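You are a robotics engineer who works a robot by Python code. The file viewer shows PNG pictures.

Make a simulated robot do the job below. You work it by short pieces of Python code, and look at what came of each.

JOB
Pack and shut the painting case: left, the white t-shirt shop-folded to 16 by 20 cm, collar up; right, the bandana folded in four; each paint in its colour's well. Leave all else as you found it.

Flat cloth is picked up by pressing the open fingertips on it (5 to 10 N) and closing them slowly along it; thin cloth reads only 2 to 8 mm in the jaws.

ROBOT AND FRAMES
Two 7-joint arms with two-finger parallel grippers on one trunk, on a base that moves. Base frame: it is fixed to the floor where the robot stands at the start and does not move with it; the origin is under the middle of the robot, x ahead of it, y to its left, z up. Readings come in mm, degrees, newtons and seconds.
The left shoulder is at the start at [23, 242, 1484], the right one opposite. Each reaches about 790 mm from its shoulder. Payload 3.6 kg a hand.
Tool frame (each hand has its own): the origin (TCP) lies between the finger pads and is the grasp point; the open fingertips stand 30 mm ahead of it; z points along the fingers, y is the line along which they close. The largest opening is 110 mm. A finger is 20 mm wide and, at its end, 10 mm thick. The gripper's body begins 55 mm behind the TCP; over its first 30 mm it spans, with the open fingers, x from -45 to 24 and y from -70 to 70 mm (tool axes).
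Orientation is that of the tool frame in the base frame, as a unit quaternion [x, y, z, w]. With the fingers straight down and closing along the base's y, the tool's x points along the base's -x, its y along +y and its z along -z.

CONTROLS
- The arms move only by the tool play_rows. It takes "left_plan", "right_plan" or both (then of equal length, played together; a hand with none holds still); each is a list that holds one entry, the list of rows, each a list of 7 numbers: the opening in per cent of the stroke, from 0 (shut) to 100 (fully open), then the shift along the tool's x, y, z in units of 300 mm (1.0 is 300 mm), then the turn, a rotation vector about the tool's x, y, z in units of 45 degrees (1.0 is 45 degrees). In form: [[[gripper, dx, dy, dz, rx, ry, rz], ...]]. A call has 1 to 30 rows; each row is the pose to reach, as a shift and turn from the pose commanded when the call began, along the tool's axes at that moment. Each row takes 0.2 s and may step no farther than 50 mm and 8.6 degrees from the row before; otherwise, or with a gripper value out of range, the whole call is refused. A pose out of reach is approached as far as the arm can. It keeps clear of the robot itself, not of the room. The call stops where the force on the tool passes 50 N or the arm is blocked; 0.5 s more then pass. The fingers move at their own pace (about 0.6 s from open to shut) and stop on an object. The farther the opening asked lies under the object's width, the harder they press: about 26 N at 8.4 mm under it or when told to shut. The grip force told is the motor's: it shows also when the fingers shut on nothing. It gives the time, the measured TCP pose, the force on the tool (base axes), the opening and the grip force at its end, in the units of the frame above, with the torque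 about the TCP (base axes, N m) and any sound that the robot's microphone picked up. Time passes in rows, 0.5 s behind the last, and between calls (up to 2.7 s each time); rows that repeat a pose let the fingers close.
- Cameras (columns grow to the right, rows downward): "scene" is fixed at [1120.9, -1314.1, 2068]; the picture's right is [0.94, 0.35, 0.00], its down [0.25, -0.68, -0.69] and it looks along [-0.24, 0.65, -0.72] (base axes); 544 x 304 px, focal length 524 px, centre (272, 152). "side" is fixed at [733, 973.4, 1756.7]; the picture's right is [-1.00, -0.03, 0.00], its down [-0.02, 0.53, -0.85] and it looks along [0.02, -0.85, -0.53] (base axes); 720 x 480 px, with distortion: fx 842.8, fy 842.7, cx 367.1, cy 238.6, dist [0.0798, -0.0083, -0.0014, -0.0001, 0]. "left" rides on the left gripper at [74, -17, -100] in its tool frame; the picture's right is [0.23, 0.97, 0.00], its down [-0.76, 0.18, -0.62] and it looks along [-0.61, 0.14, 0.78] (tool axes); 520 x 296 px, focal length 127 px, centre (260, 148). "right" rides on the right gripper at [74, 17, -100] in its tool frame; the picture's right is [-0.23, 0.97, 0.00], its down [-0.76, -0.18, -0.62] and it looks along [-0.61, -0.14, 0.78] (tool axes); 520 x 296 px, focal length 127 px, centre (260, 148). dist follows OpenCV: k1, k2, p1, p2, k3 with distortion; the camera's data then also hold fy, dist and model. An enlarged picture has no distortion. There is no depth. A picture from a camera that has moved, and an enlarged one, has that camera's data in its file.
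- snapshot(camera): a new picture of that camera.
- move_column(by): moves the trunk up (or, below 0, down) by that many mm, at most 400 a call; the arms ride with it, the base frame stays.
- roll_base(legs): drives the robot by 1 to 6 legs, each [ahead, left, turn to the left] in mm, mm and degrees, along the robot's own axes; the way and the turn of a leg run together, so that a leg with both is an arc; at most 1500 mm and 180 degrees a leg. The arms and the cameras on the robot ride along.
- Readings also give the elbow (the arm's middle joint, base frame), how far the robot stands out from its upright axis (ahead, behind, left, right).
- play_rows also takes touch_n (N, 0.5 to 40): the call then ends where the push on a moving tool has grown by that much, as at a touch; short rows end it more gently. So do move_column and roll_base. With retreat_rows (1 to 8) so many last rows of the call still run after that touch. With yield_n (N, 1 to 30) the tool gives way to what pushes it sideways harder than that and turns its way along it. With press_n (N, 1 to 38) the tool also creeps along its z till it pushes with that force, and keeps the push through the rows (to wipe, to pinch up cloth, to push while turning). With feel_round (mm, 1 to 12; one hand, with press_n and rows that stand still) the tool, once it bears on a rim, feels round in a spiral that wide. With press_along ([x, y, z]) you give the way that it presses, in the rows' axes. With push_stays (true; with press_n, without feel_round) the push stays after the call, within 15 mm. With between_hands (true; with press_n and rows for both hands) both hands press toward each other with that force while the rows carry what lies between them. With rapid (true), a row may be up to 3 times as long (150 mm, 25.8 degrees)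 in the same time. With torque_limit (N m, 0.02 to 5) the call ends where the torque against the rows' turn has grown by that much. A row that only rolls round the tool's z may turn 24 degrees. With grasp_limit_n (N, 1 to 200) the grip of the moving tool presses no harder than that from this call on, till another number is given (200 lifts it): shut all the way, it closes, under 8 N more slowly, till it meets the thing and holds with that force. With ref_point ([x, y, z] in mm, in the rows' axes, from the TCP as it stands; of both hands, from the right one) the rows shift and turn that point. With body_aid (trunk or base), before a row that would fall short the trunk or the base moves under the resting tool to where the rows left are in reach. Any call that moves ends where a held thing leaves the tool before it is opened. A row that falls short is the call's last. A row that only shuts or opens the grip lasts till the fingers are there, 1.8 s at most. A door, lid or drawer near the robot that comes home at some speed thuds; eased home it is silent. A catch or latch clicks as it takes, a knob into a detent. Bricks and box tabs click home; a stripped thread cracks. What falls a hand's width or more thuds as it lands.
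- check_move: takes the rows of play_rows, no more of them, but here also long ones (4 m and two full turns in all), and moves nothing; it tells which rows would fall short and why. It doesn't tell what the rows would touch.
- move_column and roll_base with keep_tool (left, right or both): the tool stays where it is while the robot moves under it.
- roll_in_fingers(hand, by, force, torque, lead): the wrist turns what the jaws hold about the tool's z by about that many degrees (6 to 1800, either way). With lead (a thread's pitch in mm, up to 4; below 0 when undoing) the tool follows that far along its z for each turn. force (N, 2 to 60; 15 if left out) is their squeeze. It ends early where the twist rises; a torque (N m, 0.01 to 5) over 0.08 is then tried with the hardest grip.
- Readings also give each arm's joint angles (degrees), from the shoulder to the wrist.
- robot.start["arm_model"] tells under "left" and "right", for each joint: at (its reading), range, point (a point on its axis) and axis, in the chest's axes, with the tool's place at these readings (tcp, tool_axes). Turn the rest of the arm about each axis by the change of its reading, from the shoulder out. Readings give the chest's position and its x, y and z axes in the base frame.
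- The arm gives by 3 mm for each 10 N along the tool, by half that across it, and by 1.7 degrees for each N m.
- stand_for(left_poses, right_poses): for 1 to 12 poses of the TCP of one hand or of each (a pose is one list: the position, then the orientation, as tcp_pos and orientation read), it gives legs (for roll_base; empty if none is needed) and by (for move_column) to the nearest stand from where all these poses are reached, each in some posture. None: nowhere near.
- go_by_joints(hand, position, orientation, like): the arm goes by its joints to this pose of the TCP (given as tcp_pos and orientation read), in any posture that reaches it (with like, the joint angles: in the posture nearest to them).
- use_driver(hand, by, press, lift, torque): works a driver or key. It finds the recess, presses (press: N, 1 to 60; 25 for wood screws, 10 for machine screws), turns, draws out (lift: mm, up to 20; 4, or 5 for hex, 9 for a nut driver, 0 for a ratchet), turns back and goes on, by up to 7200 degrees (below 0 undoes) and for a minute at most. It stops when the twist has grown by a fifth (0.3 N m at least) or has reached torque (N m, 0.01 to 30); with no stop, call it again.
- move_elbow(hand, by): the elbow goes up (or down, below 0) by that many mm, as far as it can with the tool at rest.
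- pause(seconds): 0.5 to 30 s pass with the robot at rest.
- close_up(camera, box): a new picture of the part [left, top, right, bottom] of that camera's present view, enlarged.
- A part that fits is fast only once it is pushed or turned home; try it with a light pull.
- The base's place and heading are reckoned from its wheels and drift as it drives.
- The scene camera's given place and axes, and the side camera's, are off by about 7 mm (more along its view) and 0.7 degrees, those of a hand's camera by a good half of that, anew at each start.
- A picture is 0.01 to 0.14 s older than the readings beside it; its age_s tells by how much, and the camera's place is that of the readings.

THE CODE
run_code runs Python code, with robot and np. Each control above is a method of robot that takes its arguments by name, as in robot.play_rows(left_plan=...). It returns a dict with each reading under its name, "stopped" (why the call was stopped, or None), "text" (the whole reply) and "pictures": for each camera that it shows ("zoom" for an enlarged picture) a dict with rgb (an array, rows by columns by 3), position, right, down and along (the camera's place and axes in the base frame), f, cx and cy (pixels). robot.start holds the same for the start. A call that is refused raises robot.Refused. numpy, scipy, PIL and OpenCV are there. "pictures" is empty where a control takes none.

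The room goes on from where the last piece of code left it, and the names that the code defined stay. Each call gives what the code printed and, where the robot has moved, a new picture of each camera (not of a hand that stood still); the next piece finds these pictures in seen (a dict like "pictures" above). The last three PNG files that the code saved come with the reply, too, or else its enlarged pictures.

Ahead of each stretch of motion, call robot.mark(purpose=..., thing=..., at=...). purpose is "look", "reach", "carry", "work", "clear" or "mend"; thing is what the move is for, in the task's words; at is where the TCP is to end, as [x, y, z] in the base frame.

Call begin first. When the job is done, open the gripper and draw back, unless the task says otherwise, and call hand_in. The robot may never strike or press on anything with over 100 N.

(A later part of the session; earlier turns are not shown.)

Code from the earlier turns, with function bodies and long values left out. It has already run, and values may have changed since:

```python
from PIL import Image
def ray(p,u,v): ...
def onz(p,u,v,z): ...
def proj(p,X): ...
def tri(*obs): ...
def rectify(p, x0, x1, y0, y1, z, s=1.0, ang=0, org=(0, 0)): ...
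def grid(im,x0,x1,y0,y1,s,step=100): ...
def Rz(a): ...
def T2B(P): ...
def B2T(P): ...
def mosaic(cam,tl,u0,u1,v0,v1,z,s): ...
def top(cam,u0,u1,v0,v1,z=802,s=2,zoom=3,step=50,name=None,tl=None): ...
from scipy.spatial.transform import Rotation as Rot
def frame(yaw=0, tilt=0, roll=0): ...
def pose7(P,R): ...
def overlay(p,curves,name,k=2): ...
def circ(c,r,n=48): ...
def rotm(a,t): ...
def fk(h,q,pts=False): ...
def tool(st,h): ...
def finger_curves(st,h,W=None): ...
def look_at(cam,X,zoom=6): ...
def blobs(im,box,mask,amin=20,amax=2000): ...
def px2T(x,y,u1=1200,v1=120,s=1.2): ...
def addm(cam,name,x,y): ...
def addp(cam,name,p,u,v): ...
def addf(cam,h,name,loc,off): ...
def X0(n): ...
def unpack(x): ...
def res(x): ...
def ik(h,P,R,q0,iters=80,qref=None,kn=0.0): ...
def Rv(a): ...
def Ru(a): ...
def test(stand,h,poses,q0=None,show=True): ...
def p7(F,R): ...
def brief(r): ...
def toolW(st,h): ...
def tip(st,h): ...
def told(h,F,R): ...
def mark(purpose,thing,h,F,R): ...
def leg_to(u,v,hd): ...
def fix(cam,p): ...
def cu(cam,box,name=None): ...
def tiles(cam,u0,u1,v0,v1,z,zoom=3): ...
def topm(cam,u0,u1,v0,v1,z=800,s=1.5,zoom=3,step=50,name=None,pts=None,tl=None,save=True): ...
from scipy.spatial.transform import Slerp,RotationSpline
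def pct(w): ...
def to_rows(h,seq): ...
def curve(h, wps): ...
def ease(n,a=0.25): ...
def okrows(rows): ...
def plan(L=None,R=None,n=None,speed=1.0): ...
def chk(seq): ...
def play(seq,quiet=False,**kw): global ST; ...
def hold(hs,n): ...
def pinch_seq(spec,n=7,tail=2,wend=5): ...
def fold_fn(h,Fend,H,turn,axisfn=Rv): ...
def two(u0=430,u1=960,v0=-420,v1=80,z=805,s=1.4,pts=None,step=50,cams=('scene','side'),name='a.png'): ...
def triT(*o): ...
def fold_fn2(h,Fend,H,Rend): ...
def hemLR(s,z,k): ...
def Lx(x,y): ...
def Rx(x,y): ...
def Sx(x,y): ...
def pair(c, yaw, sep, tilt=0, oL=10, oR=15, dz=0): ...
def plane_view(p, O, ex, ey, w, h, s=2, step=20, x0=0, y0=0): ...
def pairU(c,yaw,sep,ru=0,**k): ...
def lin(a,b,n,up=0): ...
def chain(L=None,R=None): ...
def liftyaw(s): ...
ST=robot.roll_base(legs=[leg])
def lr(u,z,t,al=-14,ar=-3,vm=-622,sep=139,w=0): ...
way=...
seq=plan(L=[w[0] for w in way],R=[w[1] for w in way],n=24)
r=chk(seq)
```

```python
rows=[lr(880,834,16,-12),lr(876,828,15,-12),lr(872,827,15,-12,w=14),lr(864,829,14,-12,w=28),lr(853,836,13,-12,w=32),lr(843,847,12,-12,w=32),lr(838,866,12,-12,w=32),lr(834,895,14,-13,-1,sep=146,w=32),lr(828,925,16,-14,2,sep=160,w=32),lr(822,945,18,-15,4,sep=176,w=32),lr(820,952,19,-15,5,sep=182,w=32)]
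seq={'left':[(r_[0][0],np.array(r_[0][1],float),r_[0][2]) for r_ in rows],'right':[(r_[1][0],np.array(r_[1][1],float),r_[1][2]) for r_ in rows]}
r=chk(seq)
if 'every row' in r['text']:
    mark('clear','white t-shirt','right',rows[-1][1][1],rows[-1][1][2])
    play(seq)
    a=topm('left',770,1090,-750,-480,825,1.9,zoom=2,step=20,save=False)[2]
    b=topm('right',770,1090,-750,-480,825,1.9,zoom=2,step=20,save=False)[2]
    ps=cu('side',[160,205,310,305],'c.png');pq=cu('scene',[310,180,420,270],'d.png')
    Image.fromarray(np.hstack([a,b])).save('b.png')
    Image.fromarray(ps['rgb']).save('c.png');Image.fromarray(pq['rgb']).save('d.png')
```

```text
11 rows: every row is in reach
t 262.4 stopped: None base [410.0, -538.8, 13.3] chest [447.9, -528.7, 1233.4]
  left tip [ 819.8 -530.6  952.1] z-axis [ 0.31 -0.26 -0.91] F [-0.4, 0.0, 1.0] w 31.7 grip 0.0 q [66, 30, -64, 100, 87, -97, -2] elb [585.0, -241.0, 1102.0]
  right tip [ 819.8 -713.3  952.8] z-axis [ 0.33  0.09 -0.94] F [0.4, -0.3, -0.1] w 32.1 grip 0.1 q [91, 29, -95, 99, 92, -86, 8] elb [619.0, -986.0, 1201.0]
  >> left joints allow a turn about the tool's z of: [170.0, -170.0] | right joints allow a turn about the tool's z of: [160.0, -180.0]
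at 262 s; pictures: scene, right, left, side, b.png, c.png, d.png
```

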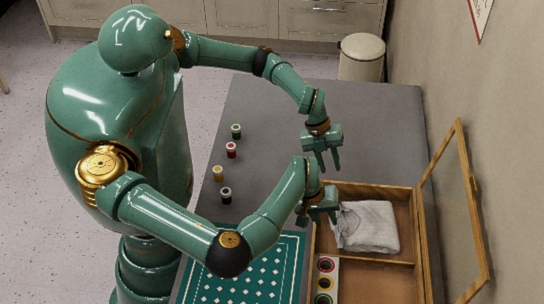

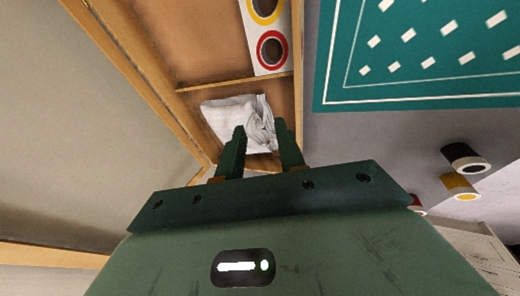

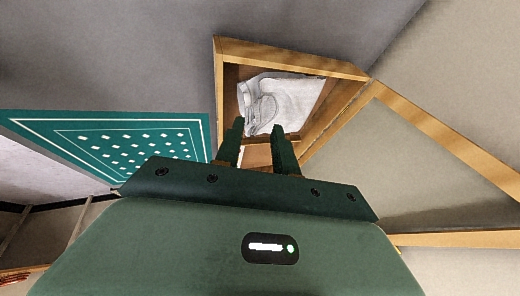

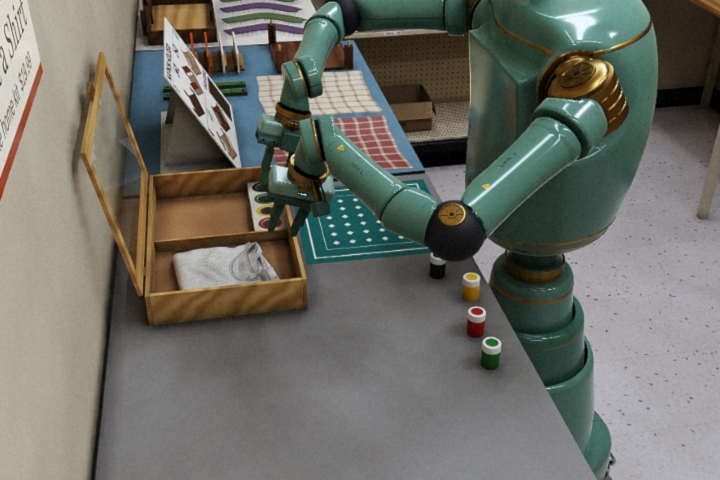

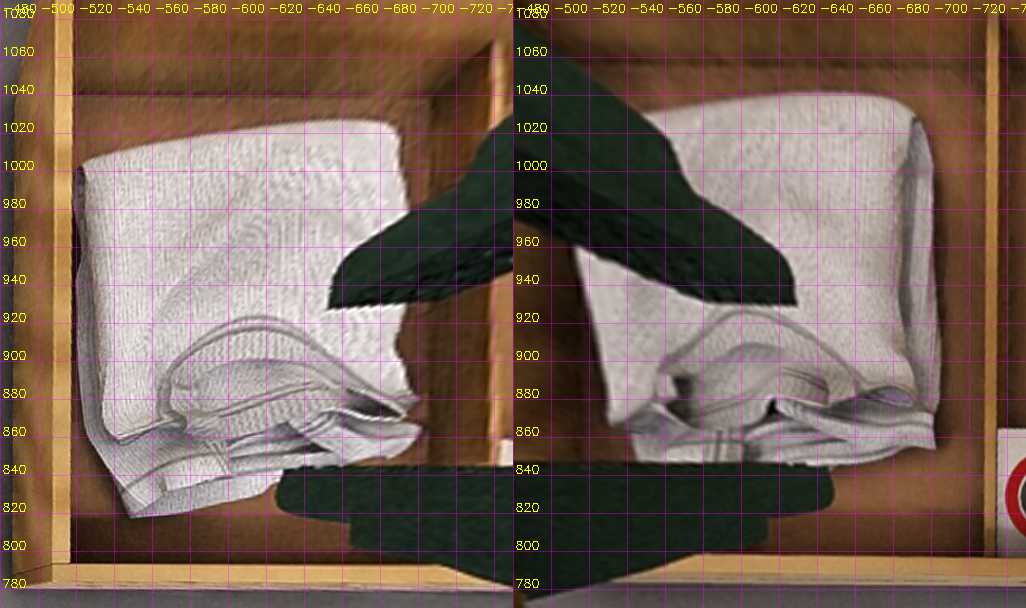

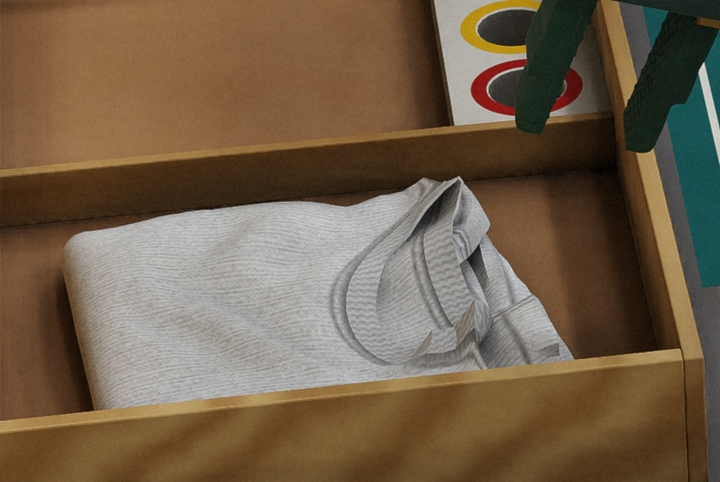

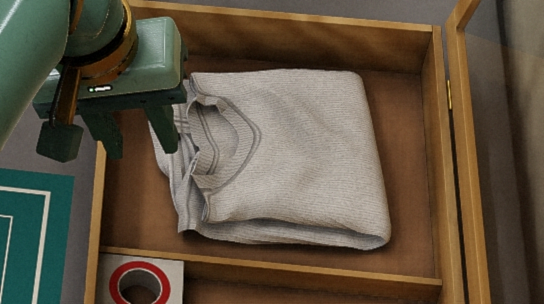

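```python
pl=cu('left',[222,66,312,136]);pr=cu('right',[215,80,305,160]);ps=cu('side',[215,228,295,292]);pq=cu('scene',[325,195,385,260])
def sheet(ps_,name='a.png',h=420):
    ims=[np.array(Image.fromarray(p['rgb']).resize((int(p['rgb'].shape[1]*h/p['rgb'].shape[0]),h),Image.LANCZOS)) for p in ps_]
    Image.fromarray(np.hstack(ims)).save(name)
sheet([pl,pr],'a.png');sheet([ps,pq],'b.png')
```

```text
at 262 s; pictures: a.png, b.png
```

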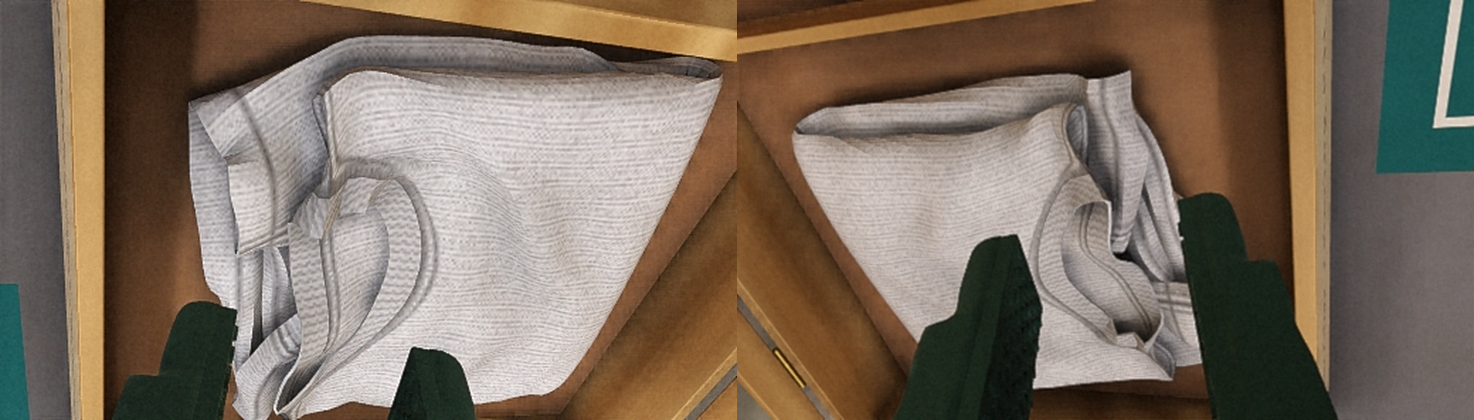

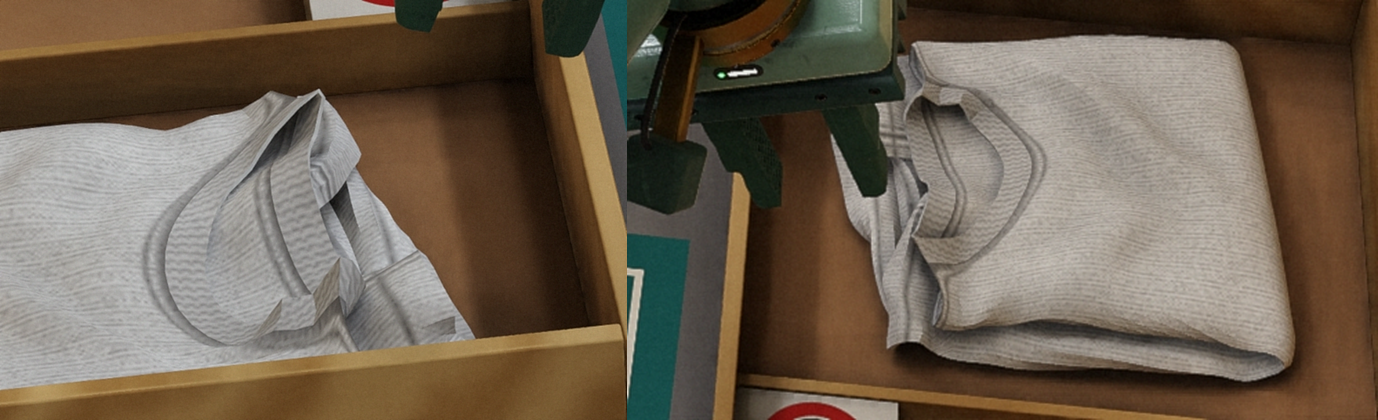

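```python
print([p['rgb'].shape for p in (pl,pr,ps,pq)])
L_,R_,S_,Q_=fix('left',pl),fix('right',pr),fix('side',ps),fix('scene',pq)
for nm,o in [('L hem',((L_,133.9,72.6),(R_,328,256))),('R hem',((R_,277.7,50),(Q_,186,252.5))),('R fold',((R_,41,91.6),(Q_,479.7,260.5))),('L fold',((L_,508.8,47.9),(Q_,436,30.4))),('R neck',((S_,368,103),(Q_,206,171.5),(R_,263,144.5))),('L shoulder',((L_,224,67),(Q_,205,31))),('R shoulder',((R_,240,74),(Q_,222,235))),('front neck',((S_,170,290),(Q_,299,120),(L_,306,183)))]:
    print(nm,triT(*o))
```

```text
[(296, 520, 3), (296, 520, 3), (482, 720, 3), (304, 544, 3)]
L hem (array([ 831.7, -550.7,  827. ]), [14.2, 14.2])
R hem (array([ 857.1, -698.8,  812.4]), [1.6, 1.6])
R fold (array([1028.7, -692.9,  823.7]), [1.3, 1.3])
L fold (array([1008. , -521.8,  820.5]), [2.0, 2.0])
R neck (array([ 863.8, -665.5,  852.3]), [1.3, 2.7, 3.1])
L shoulder (array([ 859.3, -542. ,  825.8]), [2.9, 2.9])
R shoulder (array([ 877. , -693.5,  826.3]), [1.5, 1.5])
front neck (array([ 920.8, -607.3,  831.1]), [6.7, 1.3, 6.9])
at 262 s; pictures: none, as the robot has not moved
```

```python
ims=[topm(c,790,1070,-740,-490,814,2.0,zoom=z_,step=20,save=False)[2] for c,z_ in(('left',4),('right',4),('scene',5))]
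Image.fromarray(np.hstack(ims)).save('a.png')
for c in('left','right'): print(c,B2T(fix(c,cu(c,[0,0,520,296]))['position']))
```

```text
left [ 770.10789784 -428.15463526 1047.78038048]
right [ 762.30684681 -797.48777423 1062.56353513]
at 262 s; pictures: a.png
```

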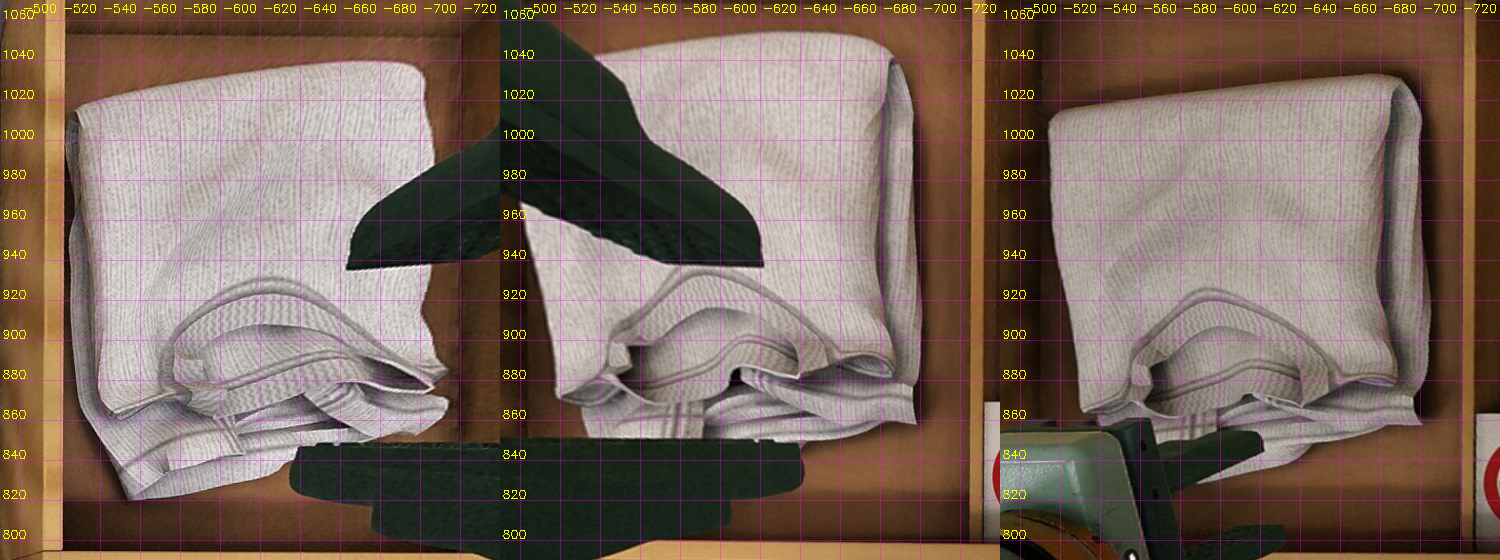

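```python
RLg=Rv(8)@Ru(-9)@frame(-90);RRg=Rv(8)@Ru(-1)@frame(90)
seq=plan(L=[(50,[848,-549,885],Rv(11)@Ru(-11)@frame(-90)),(50,[859,-553,845],RLg),(50,[860,-553,822],RLg)],R=[(46,[862,-691,890],Rv(11)@Ru(1)@frame(90)),(46,[879,-685,850],RRg),(46,[881,-684,822],RRg)],n=9)
r=chk(seq)
if 'every row' in r['text']:
    mark('mend','white t-shirt','right',[881,-684,815],RRg)
    play(seq,quiet=True)
    play(hold(['left','right'],6),press_n=8)
    pr=cu('right',[200,85,330,175]);pl=cu('left',[195,85,325,175]);ps=cu('side',[200,215,310,300]);sheet([pl,pr],'a.png');sheet([ps],'b.png')
```

```text
9 rows: every row is in reach
t 266.1 stopped: None base [410.0, -538.9, 13.3] chest [446.3, -528.8, 1233.6]
  left tip [ 861.4 -555.   813.7] z-axis [ 0.14 -0.16 -0.98] F [-1.1, 1.8, 6.5] w 49.7 grip 0.1 q [63, 11, -67, 58, 81, -87, -23] elb [601.0, -344.0, 1072.0]
  right tip [ 881.7 -684.1  814. ] z-axis [ 0.13 -0.02 -0.99] F [-0.3, -1.6, 7.8] w 46.2 grip 0.0 q [76, 1, -93, 41, 96, -81, -22] elb [627.0, -837.0, 1125.0]
  >> left joints allow a turn about the tool's z of: [150.0, -200.0] | right joints allow a turn about the tool's z of: [190.0, -150.0]
at 266 s; pictures: scene, right, left, side, a.png, b.png
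```

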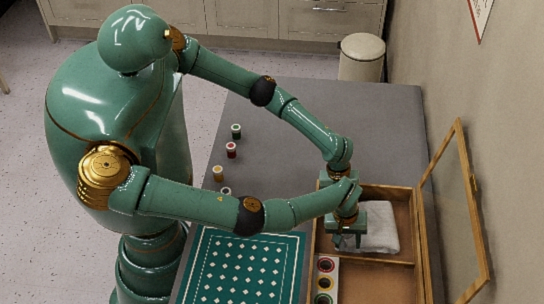

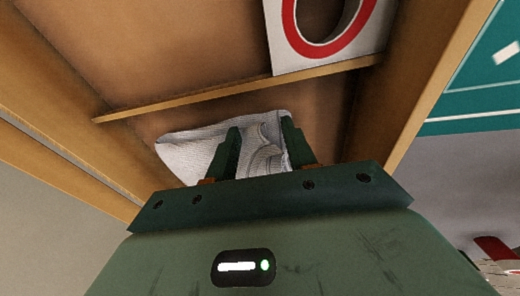

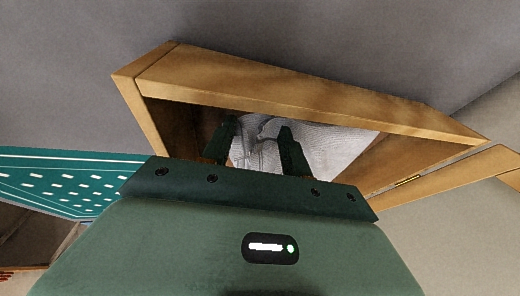

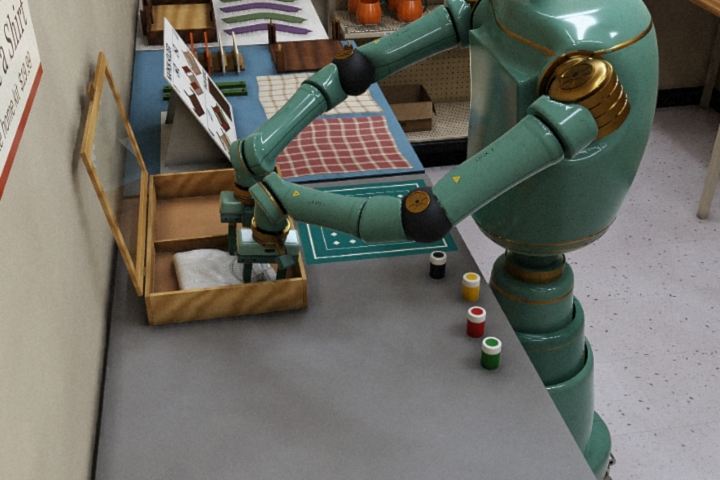

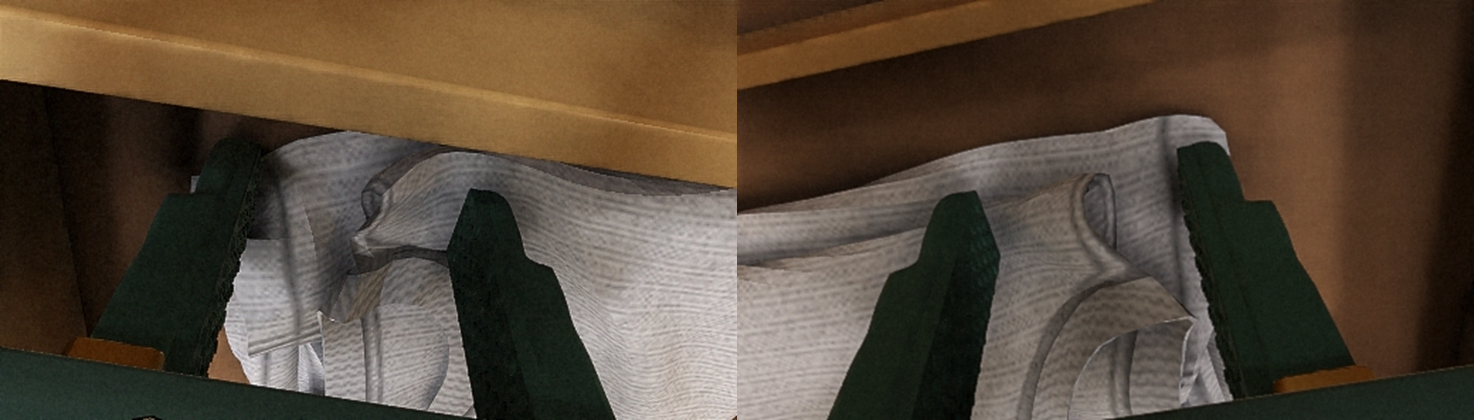

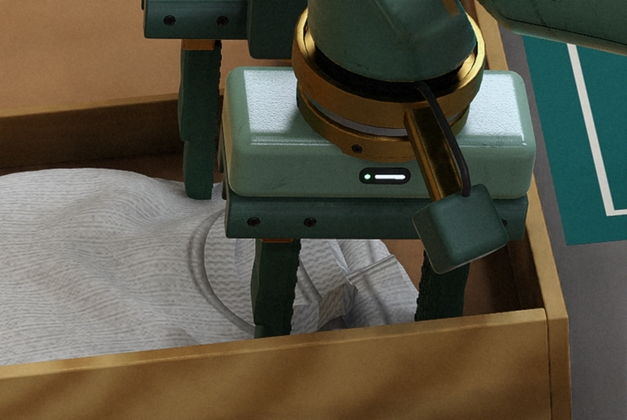

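```python
ps_=pinch_seq({'left':[1,0,0],'right':[1,0,0]},n=8,tail=2,wend=8)
mark('mend','white t-shirt','right',[900,-684,814],RRg)
play(ps_,press_n=8)
if min(ST['left_gripper_width'],ST['right_gripper_width'])>3:
    FL,RL=tip(ST,'left');FR,RR=tip(ST,'right')
    seq=plan(L=[(0,FL+[16,0,70],Rv(17)@Ru(-10)@frame(-90))],R=[(0,FR+[10,0,70],Rv(20)@Ru(-2)@frame(90))],n=6)
    r=chk(seq)
    if 'every row' in r['text']:
        mark('mend','white t-shirt','right',FR+[10,0,70],RR)
        play(seq)
pr=cu('right',[160,70,340,190]);pl=cu('left',[195,70,375,190]);ps=cu('side',[160,195,310,305]);pq=cu('scene',[310,175,420,270]);sheet([pl,pr],'a.png');sheet([ps,pq],'b.png')
```

```text
t 268.4 stopped: None base [410.0, -538.9, 13.3] chest [446.1, -529.1, 1233.4]
  left tip [ 881.6 -557.1  814.6] z-axis [ 0.14 -0.16 -0.98] F [-1.9, -0.9, 7.6] w 7.9 grip 21.8 q [66, 6, -66, 49, 82, -84, -30] elb [608.0, -367.0, 1081.0]
  right tip [ 901.9 -683.9  814.1] z-axis [ 0.14 -0.02 -0.99] F [0.2, -1.0, 7.5] w 7.0 grip 22.4 q [76, -6, -91, 25, 96, -78, -33] elb [622.0, -798.0, 1126.0]
  >> left joints allow a turn about the tool's z of: [140.0, -200.0] | right joints allow a turn about the tool's z of: [200.0, -140.0]
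6 rows: every row is in reach
t 270.2 stopped: None base [410.0, -538.9, 13.3] chest [447.9, -528.5, 1233.3]
  left tip [ 899.1 -555.4  880.9] z-axis [ 0.29 -0.16 -0.94] F [-0.5, 0.0, 0.8] w 7.7 grip 21.5 q [68, 13, -66, 65, 78, -88, -19] elb [611.0, -331.0, 1094.0]
  right tip [ 912. -685.  880.] z-axis [ 0.33 -0.04 -0.94] F [0.3, -0.1, -0.5] w 6.6 grip 21.1 q [83, 8, -94, 58, 87, -80, -10] elb [638.0, -873.0, 1156.0]
  >> left joints allow a turn about the tool's z of: [150.0, -220.0] | right joints allow a turn about the tool's z of: [180.0, -160.0]
at 270 s; pictures: scene, right, left, side, a.png, b.png
```

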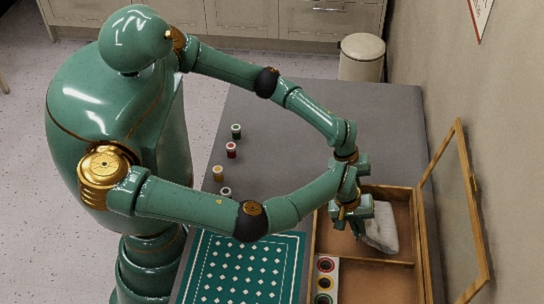

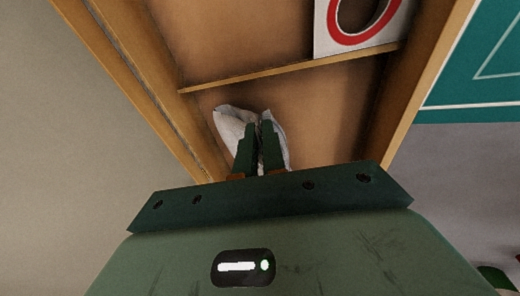

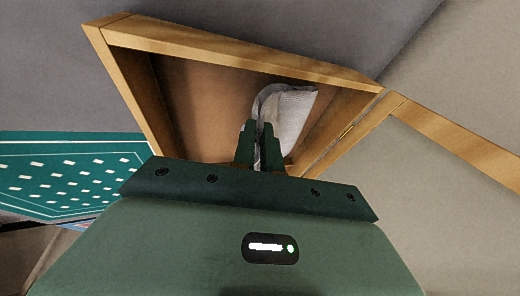

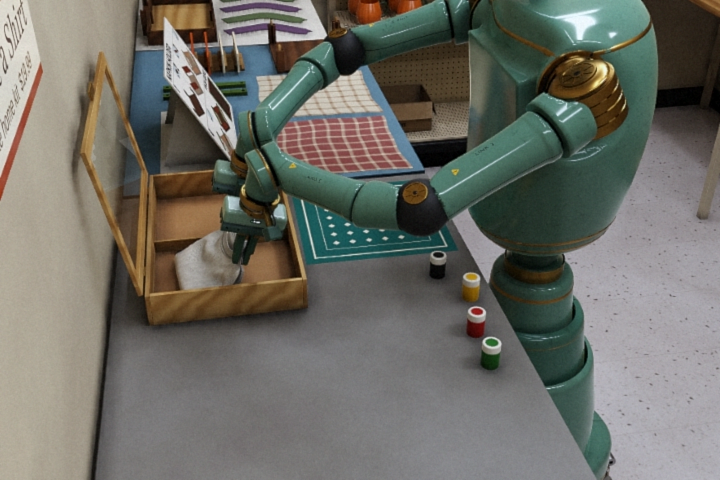

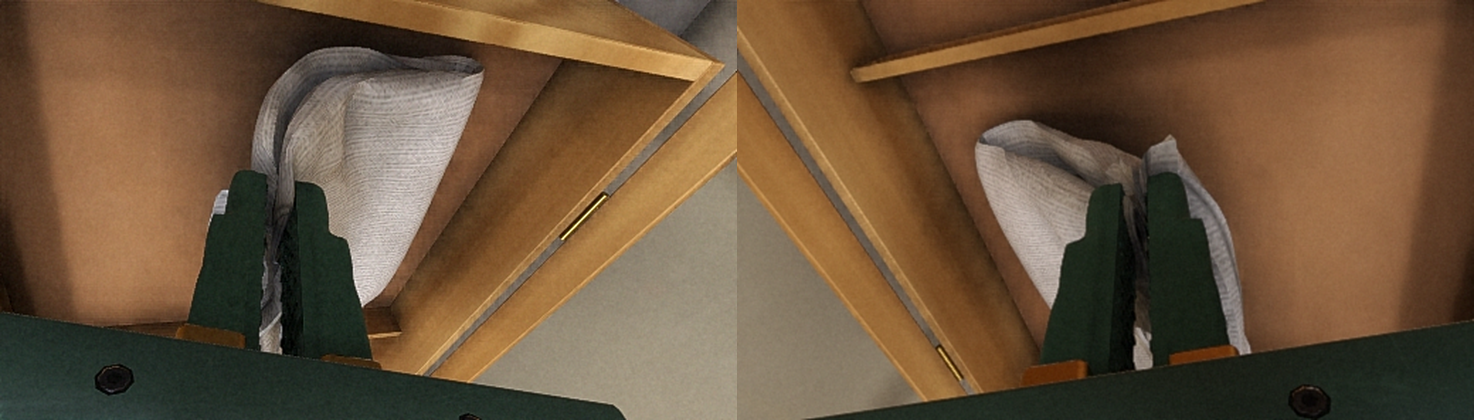

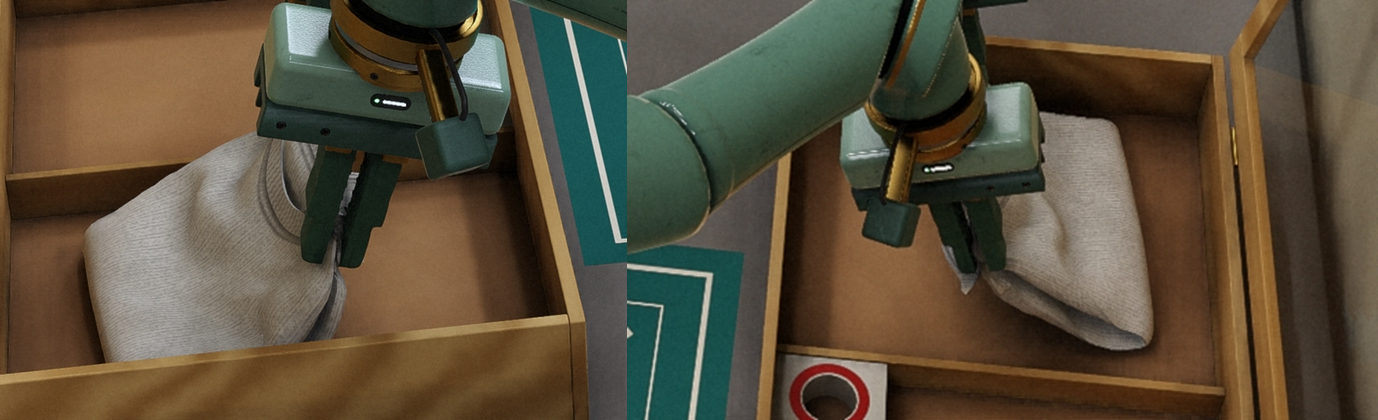

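```python
way=[lr(935,950,29,-12,-3,vm=-620,sep=131),lr(925,1020,36,-14,-3,vm=-620,sep=131),lr(870,1062,39,-16,-4,vm=-620,sep=131),lr(800,1068,40,-16,-4,vm=-620,sep=131)]
seq=plan(L=[w[0] for w in way],R=[w[1] for w in way],n=11)
r=chk(seq)
if 'every row' in r['text']:
    mark('mend','white t-shirt','right',way[-1][1][1],way[-1][1][2])
    play(seq,quiet=True)
    leg=leg_to(280,-266,0);print(leg)
    robot.mark(purpose='mend',thing='white t-shirt',at=[float(x) for x in T2B([785,-335,1091]).round()])
    ST=robot.roll_base(legs=[leg]);brief(ST)
    ps=cu('side',[220,170,440,400]);pq=cu('scene',[250,30,400,170]);sheet([ps,pq],'b.png')
```

```text
11 rows: every row is in reach
[3.4704655320633013, 350.2664867866957, 0.0]
t 275.6 stopped: None base [331.0, -199.2, 13.3] chest [370.9, -189.5, 1233.0]
  left tip [ 802.2 -206.2 1068.3] z-axis [ 0.62 -0.28 -0.73] F [-0.6, 0.1, 1.6] w 7.5 grip 20.9 q [73, 32, -63, 121, 77, -104, 13] elb [595.0, 118.0, 1132.0]
  right tip [ 801.7 -337.1 1067.6] z-axis [ 0.64 -0.07 -0.76] F [0.4, -0.1, -0.4] w 6.6 grip 21.2 q [108, 22, -100, 114, 90, -106, 41] elb [632.0, -600.0, 1284.0]
at 276 s; pictures: scene, right, left, side, b.png
```

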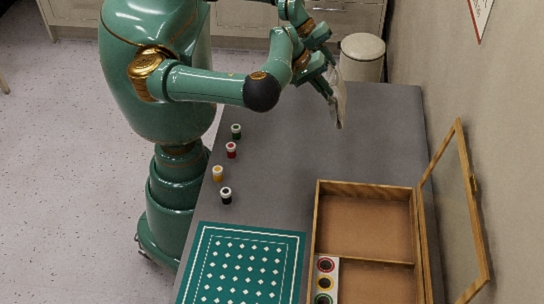

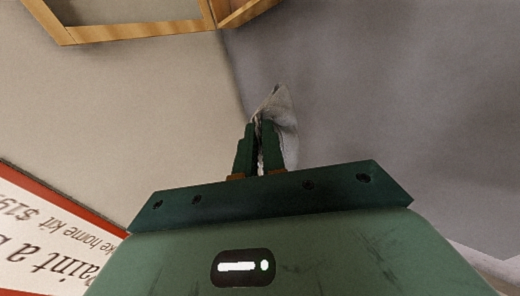

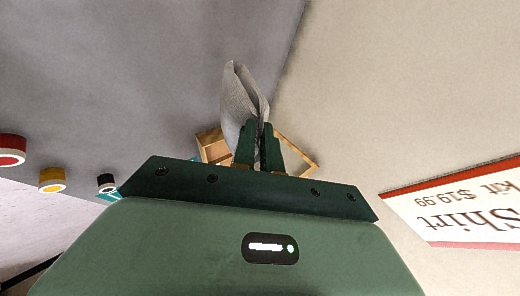

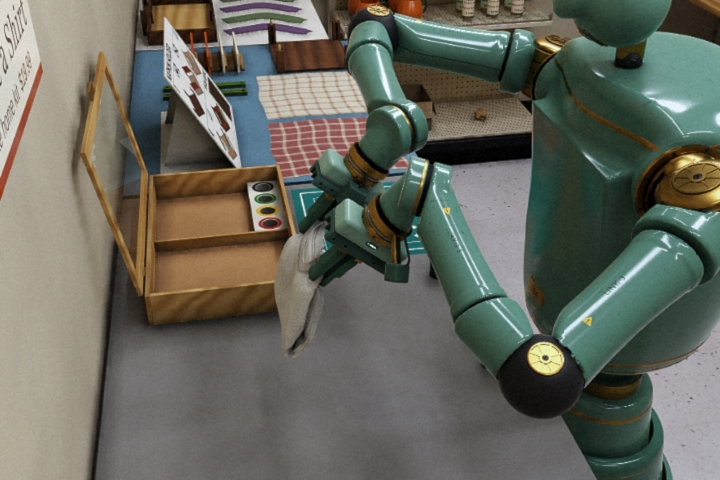

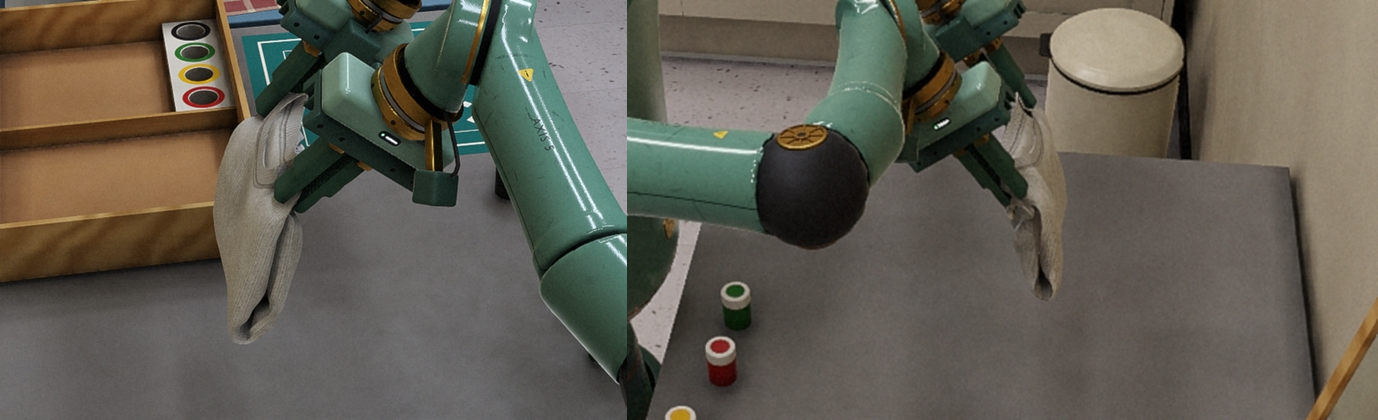

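```python
FL,RL=tip(ST,'left');FR,RR=tip(ST,'right');sep=131
RLn=Rv(24)@Ru(-8)@frame(0);RRn=Rv(16)@Ru(-8)@frame(180)
def pp(M,th,b,RLx=None,RRx=None):
    d=np.array([np.cos(np.radians(th)),np.sin(np.radians(th)),0])*sep/2;M=np.array(M,float)
    return (0,M-d,RLx if RLx is not None else Slerp([0,1],Rot.from_matrix([RL,RLn]))(b).as_matrix()),(0,M+d,RRx if RRx is not None else Slerp([0,1],Rot.from_matrix([RR,RRn]))(b).as_matrix())
way=[pp([775,-285,1045],-68,.25),pp([745,-298,1018],-45,.5),pp([715,-305,992],-22,.75),pp([694,-300,962],0,1),pp([692,-275,936],0,1),pp([692,-232,910],0,1),
     pp([692,-188,872],0,1,Rv(24)@Ru(-9)@frame(0),Rv(19)@Ru(-9)@frame(180)),pp([692,-156,840],0,1,Rv(25)@Ru(-9)@frame(0),Rv(21)@Ru(-8)@frame(180)),pp([692,-144,822],0,1,Rv(26)@Ru(-9)@frame(0),Rv(22)@Ru(-7)@frame(180))]
seq=plan(L=[w[0] for w in way],R=[w[1] for w in way],n=26)
r=chk(seq)
if 'every row' in r['text']:
    mark('mend','white t-shirt','right',way[-1][1][1],way[-1][1][2])
    play(seq)
    two(u0=560,u1=840,v0=-400,v1=-40,z=815,s=1.9,step=20)
    ps=cu('side',[310,345,480,470]);pq=cu('scene',[250,85,340,160]);sheet([ps,pq],'b.png')
```

```text
26 rows: every row is in reach
t 282.8 stopped: None base [331.0, -199.1, 13.3] chest [369.7, -188.4, 1233.5]
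  left tip [ 626.2 -143.3  822.2] z-axis [ 0.43 -0.16 -0.89] F [-0.1, 0.0, 1.9] w 6.6 grip 19.3 q [50, 46, -92, 132, 44, -92, 118] elb [501.0, 177.0, 1059.0]
  right tip [ 756.8 -143.   822.7] z-axis [ 0.37 -0.12 -0.92] F [-0.1, -0.9, 1.6] w 6.2 grip 20.2 q [76, -21, -107, 54, 83, -91, -65] elb [597.0, -372.0, 1124.0]
  >> left joints allow a turn about the tool's z of: [170.0, -120.0] | right joints allow a turn about the tool's z of: [240.0, -100.0]
at 284 s; pictures: scene, right, left, side, a.png, b.png
```

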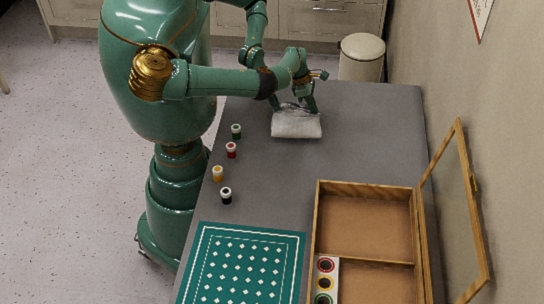

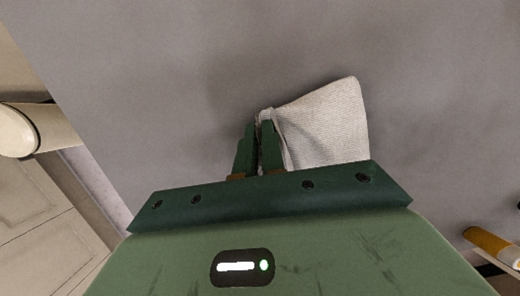

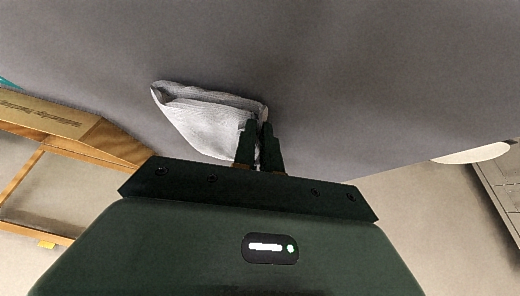

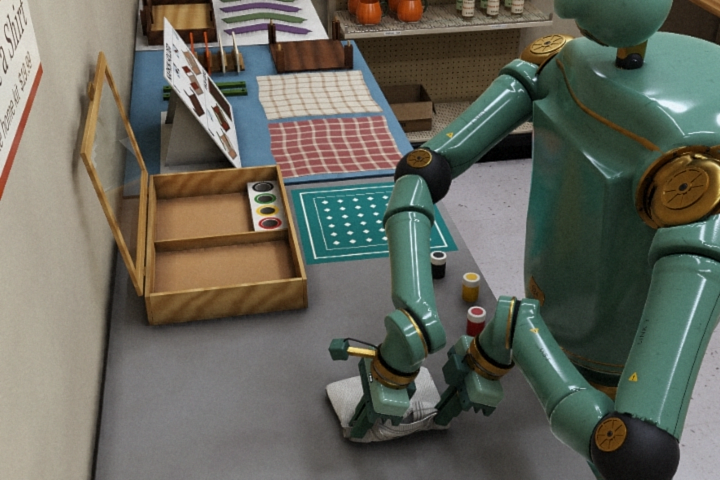

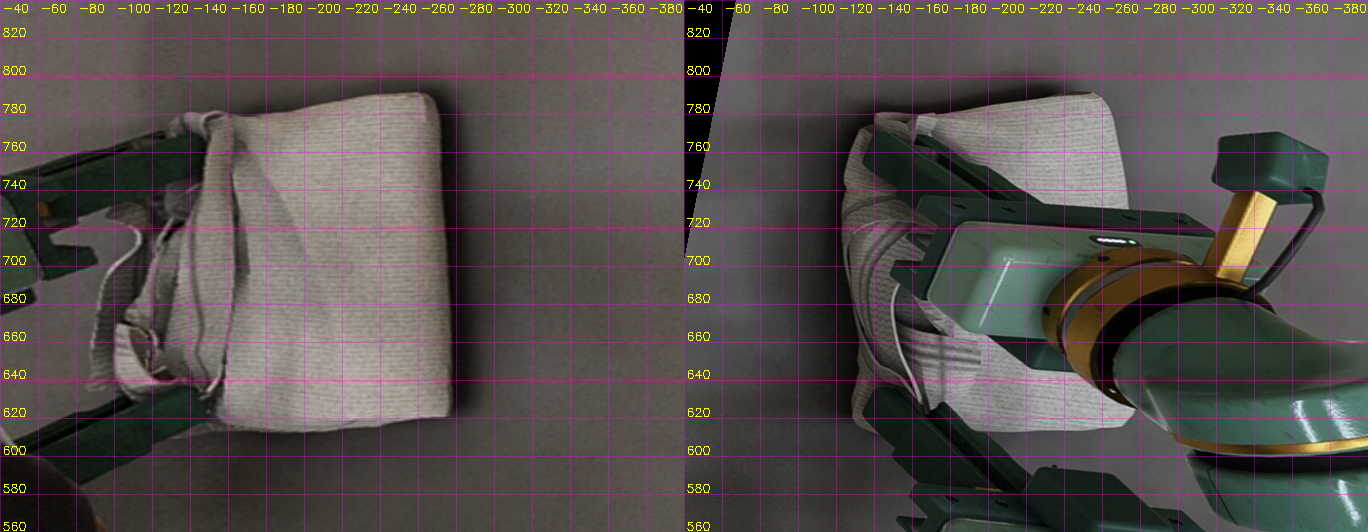

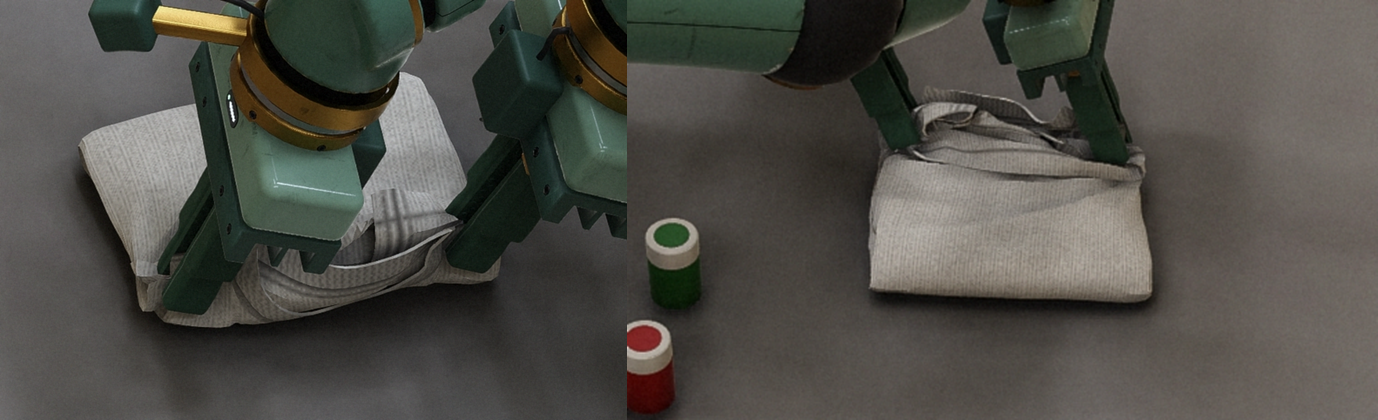

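```python
def nf(v,z,w,a,tl=26,tr=22,dv=0,ul=626,ur=757):
    return (w,np.array([ul,v,z],float),Rv(tl)@Ru(a)@frame(0)),(w,np.array([ur,v+dv,z],float),Rv(tr)@Ru(a)@frame(180))
rows=[nf(-139,820,14,-7),nf(-130,821,28,-5),nf(-118,824,32,-3),nf(-106,828,32,0),nf(-98,836,32,2),nf(-98,852,30,2,24,19),nf(-106,868,28,2,22,16),nf(-112,874,28,2,21,15)]
seq={'left':[r_[0] for r_ in rows],'right':[r_[1] for r_ in rows]}
r=chk(seq)
if 'every row' in r['text']:
    mark('mend','white t-shirt','right',rows[-1][1][1],rows[-1][1][2])
    play(seq)
    a=topm('right',580,820,-300,-60,816,2.4,zoom=3,step=20,save=False)[2]
    b=topm('left',580,820,-300,-60,816,2.4,zoom=3,step=20,save=False)[2]
    Image.fromarray(np.hstack([b,a])).save('a.png')
    ps=cu('side',[310,345,480,480]);pq=cu('scene',[250,85,340,160]);sheet([ps,pq],'b.png')
```

```text
8 rows: every row is in reach
t 288.3 stopped: None base [331.0, -199.1, 13.4] chest [370.0, -188.2, 1233.0]
  left tip [ 626.  -112.2  873.7] z-axis [ 0.37  0.03 -0.93] F [-0.1, 0.5, 0.9] w 27.7 grip 0.1 q [57, 44, -87, 138, 72, -118, 130] elb [527.0, 169.0, 1078.0]
  right tip [ 757.4 -112.5  874. ] z-axis [ 0.26  0.04 -0.97] F [0.5, -0.2, -0.1] w 29.0 grip 0.0 q [81, -18, -99, 58, 90, -89, -72] elb [613.0, -385.0, 1150.0]
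  >> left joints allow a turn about the tool's z of: [330.0, -100.0] | right joints allow a turn about the tool's z of: [240.0, -100.0]
at 288 s; pictures: scene, right, left, side, a.png, b.png
```

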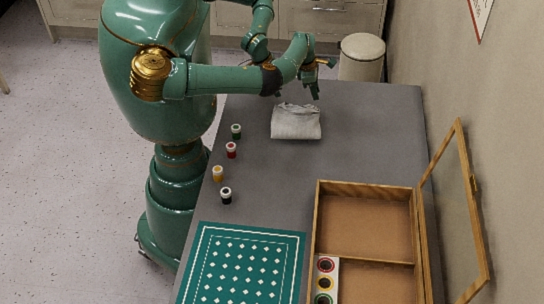

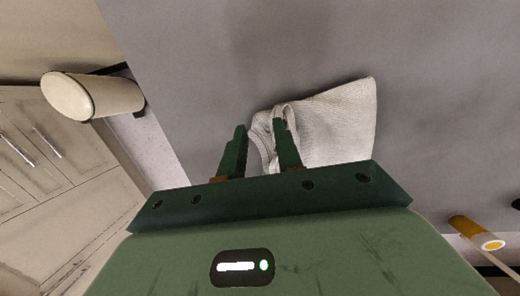

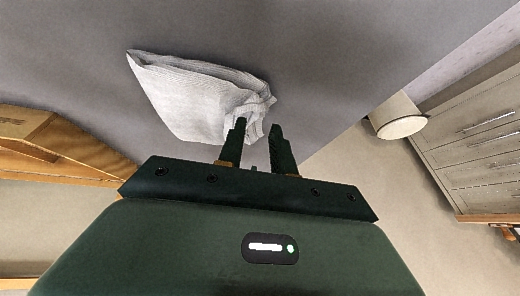

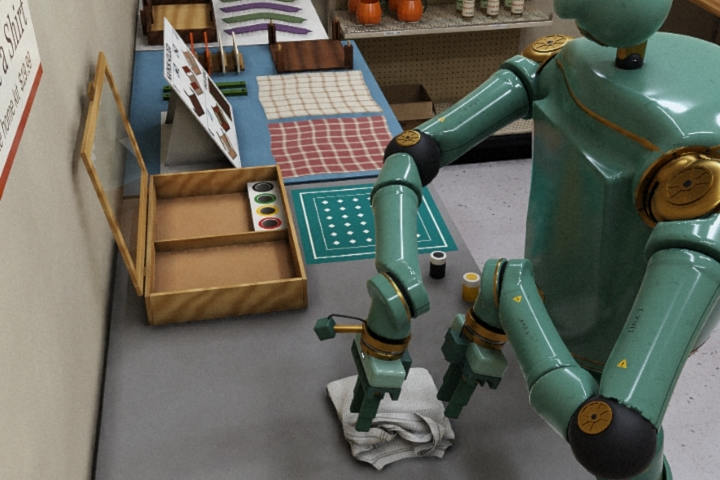

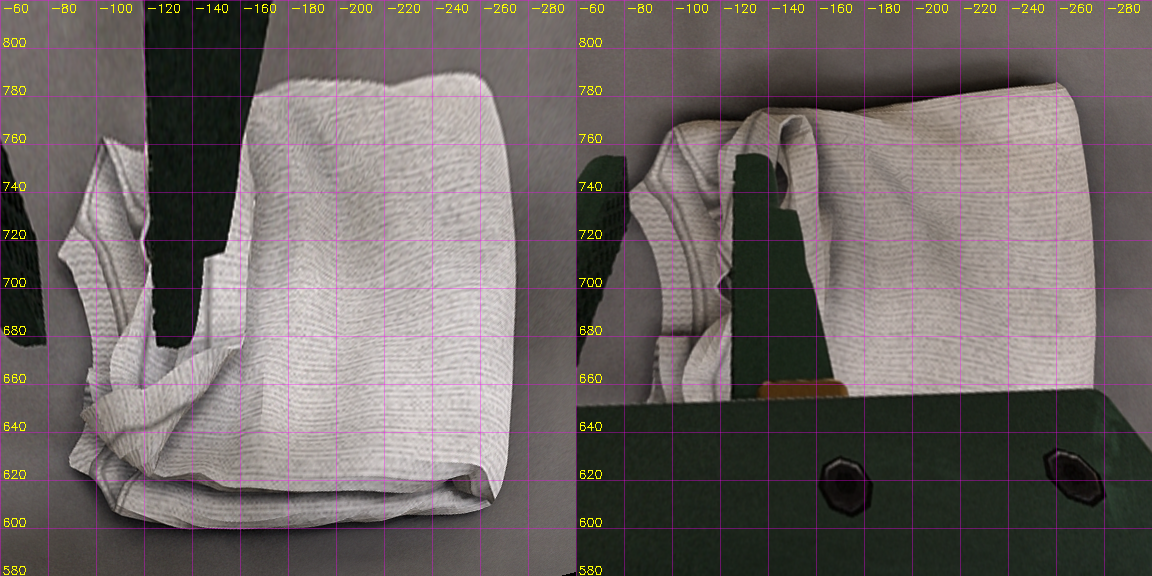

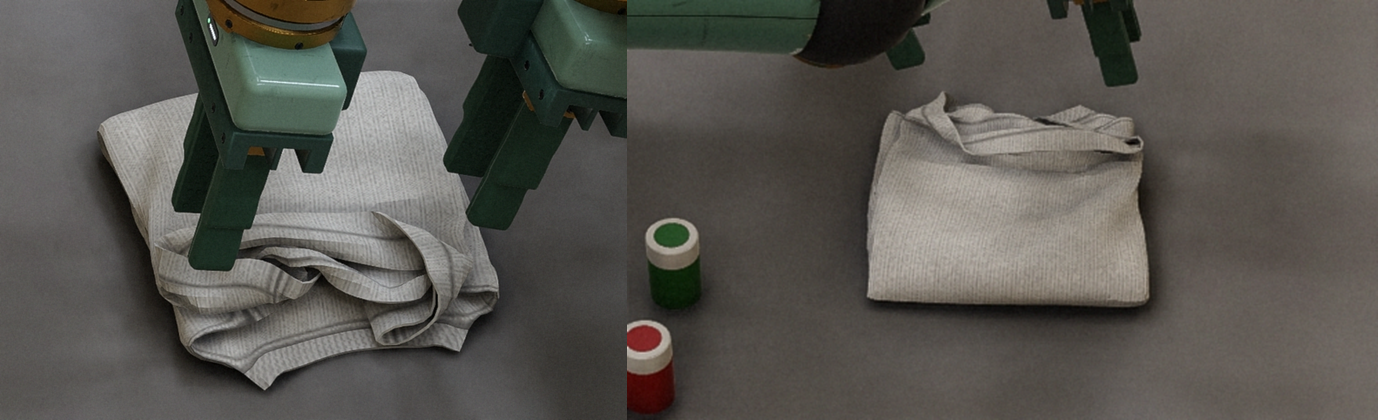

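```python
pr=cu('right',[240,80,330,150]);pl=cu('left',[205,70,295,140]);ps=cu('side',[335,395,465,475]);pq=cu('scene',[265,95,330,135])
for p,n in((pr,'a.png'),(ps,'b.png'),(pq,'c.png')): Image.fromarray(p['rgb']).save(n)
```

```text
at 288 s; pictures: a.png, b.png, c.png
```

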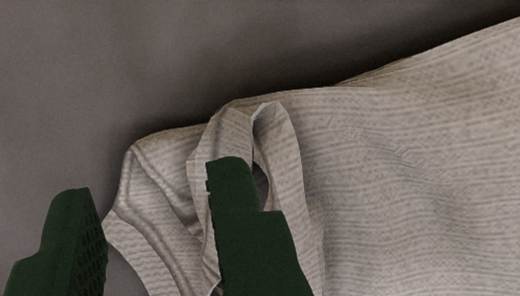

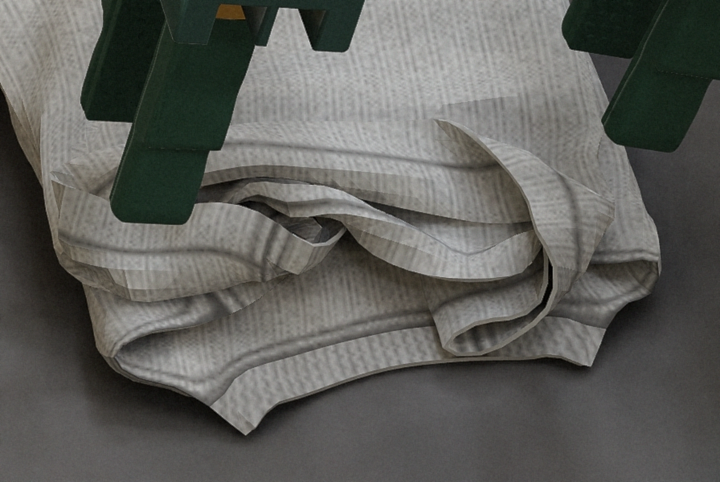

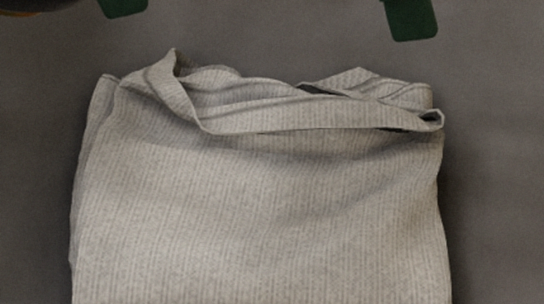

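```python
Image.fromarray(pl['rgb']).save('d.png')
```

```text
at 288 s; pictures: d.png
```

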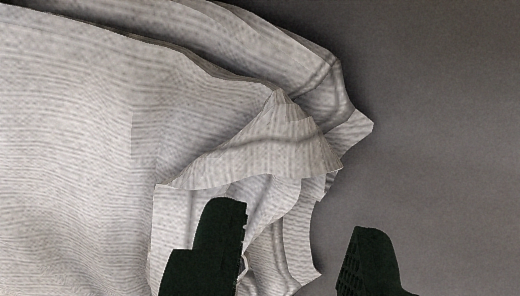

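```python
L_,R_,S_,Q_=fix('left',pl),fix('right',pr),fix('side',ps),fix('scene',pq)
for nm,o in [('far corner',((R_,268,103),(S_,55,183),(Q_,441,111))),('far apex',((R_,190,160),(S_,130,298))),('near corner',((L_,342,170),(S_,552,262),(Q_,174,48))),('near kink',((L_,279,90),(S_,613,207),(Q_,120,82))),('near band end',((L_,155,186),(S_,438,120),(Q_,208,133))),('far neck',((R_,103,222),(S_,248,434))),('near neck',((L_,373,126),(S_,591,366)))]:
    print(nm,triT(*o))
```

```text
far corner (array([ 776.5, -148.1,  837. ]), [2.8, 2.2, 1.3])
far apex (array([ 759.8, -121.2,  815.1]), [2.3, 2.3])
near corner (array([647. , -98.3, 823.2]), [5.1, 4.4, 1.5])
near kink (array([ 623.8, -122.8,  818.7]), [3.0, 1.8, 1.9])
near band end (array([ 667.9, -159.8,  825.3]), [1.1, 2.1, 2.6])
far neck (array([737.2, -79.4, 801.5]), [0.9, 0.9])
near neck (array([640.2, -85.1, 800. ]), [1.0, 1.0])
at 288 s; pictures: none, as the robot has not moved
```

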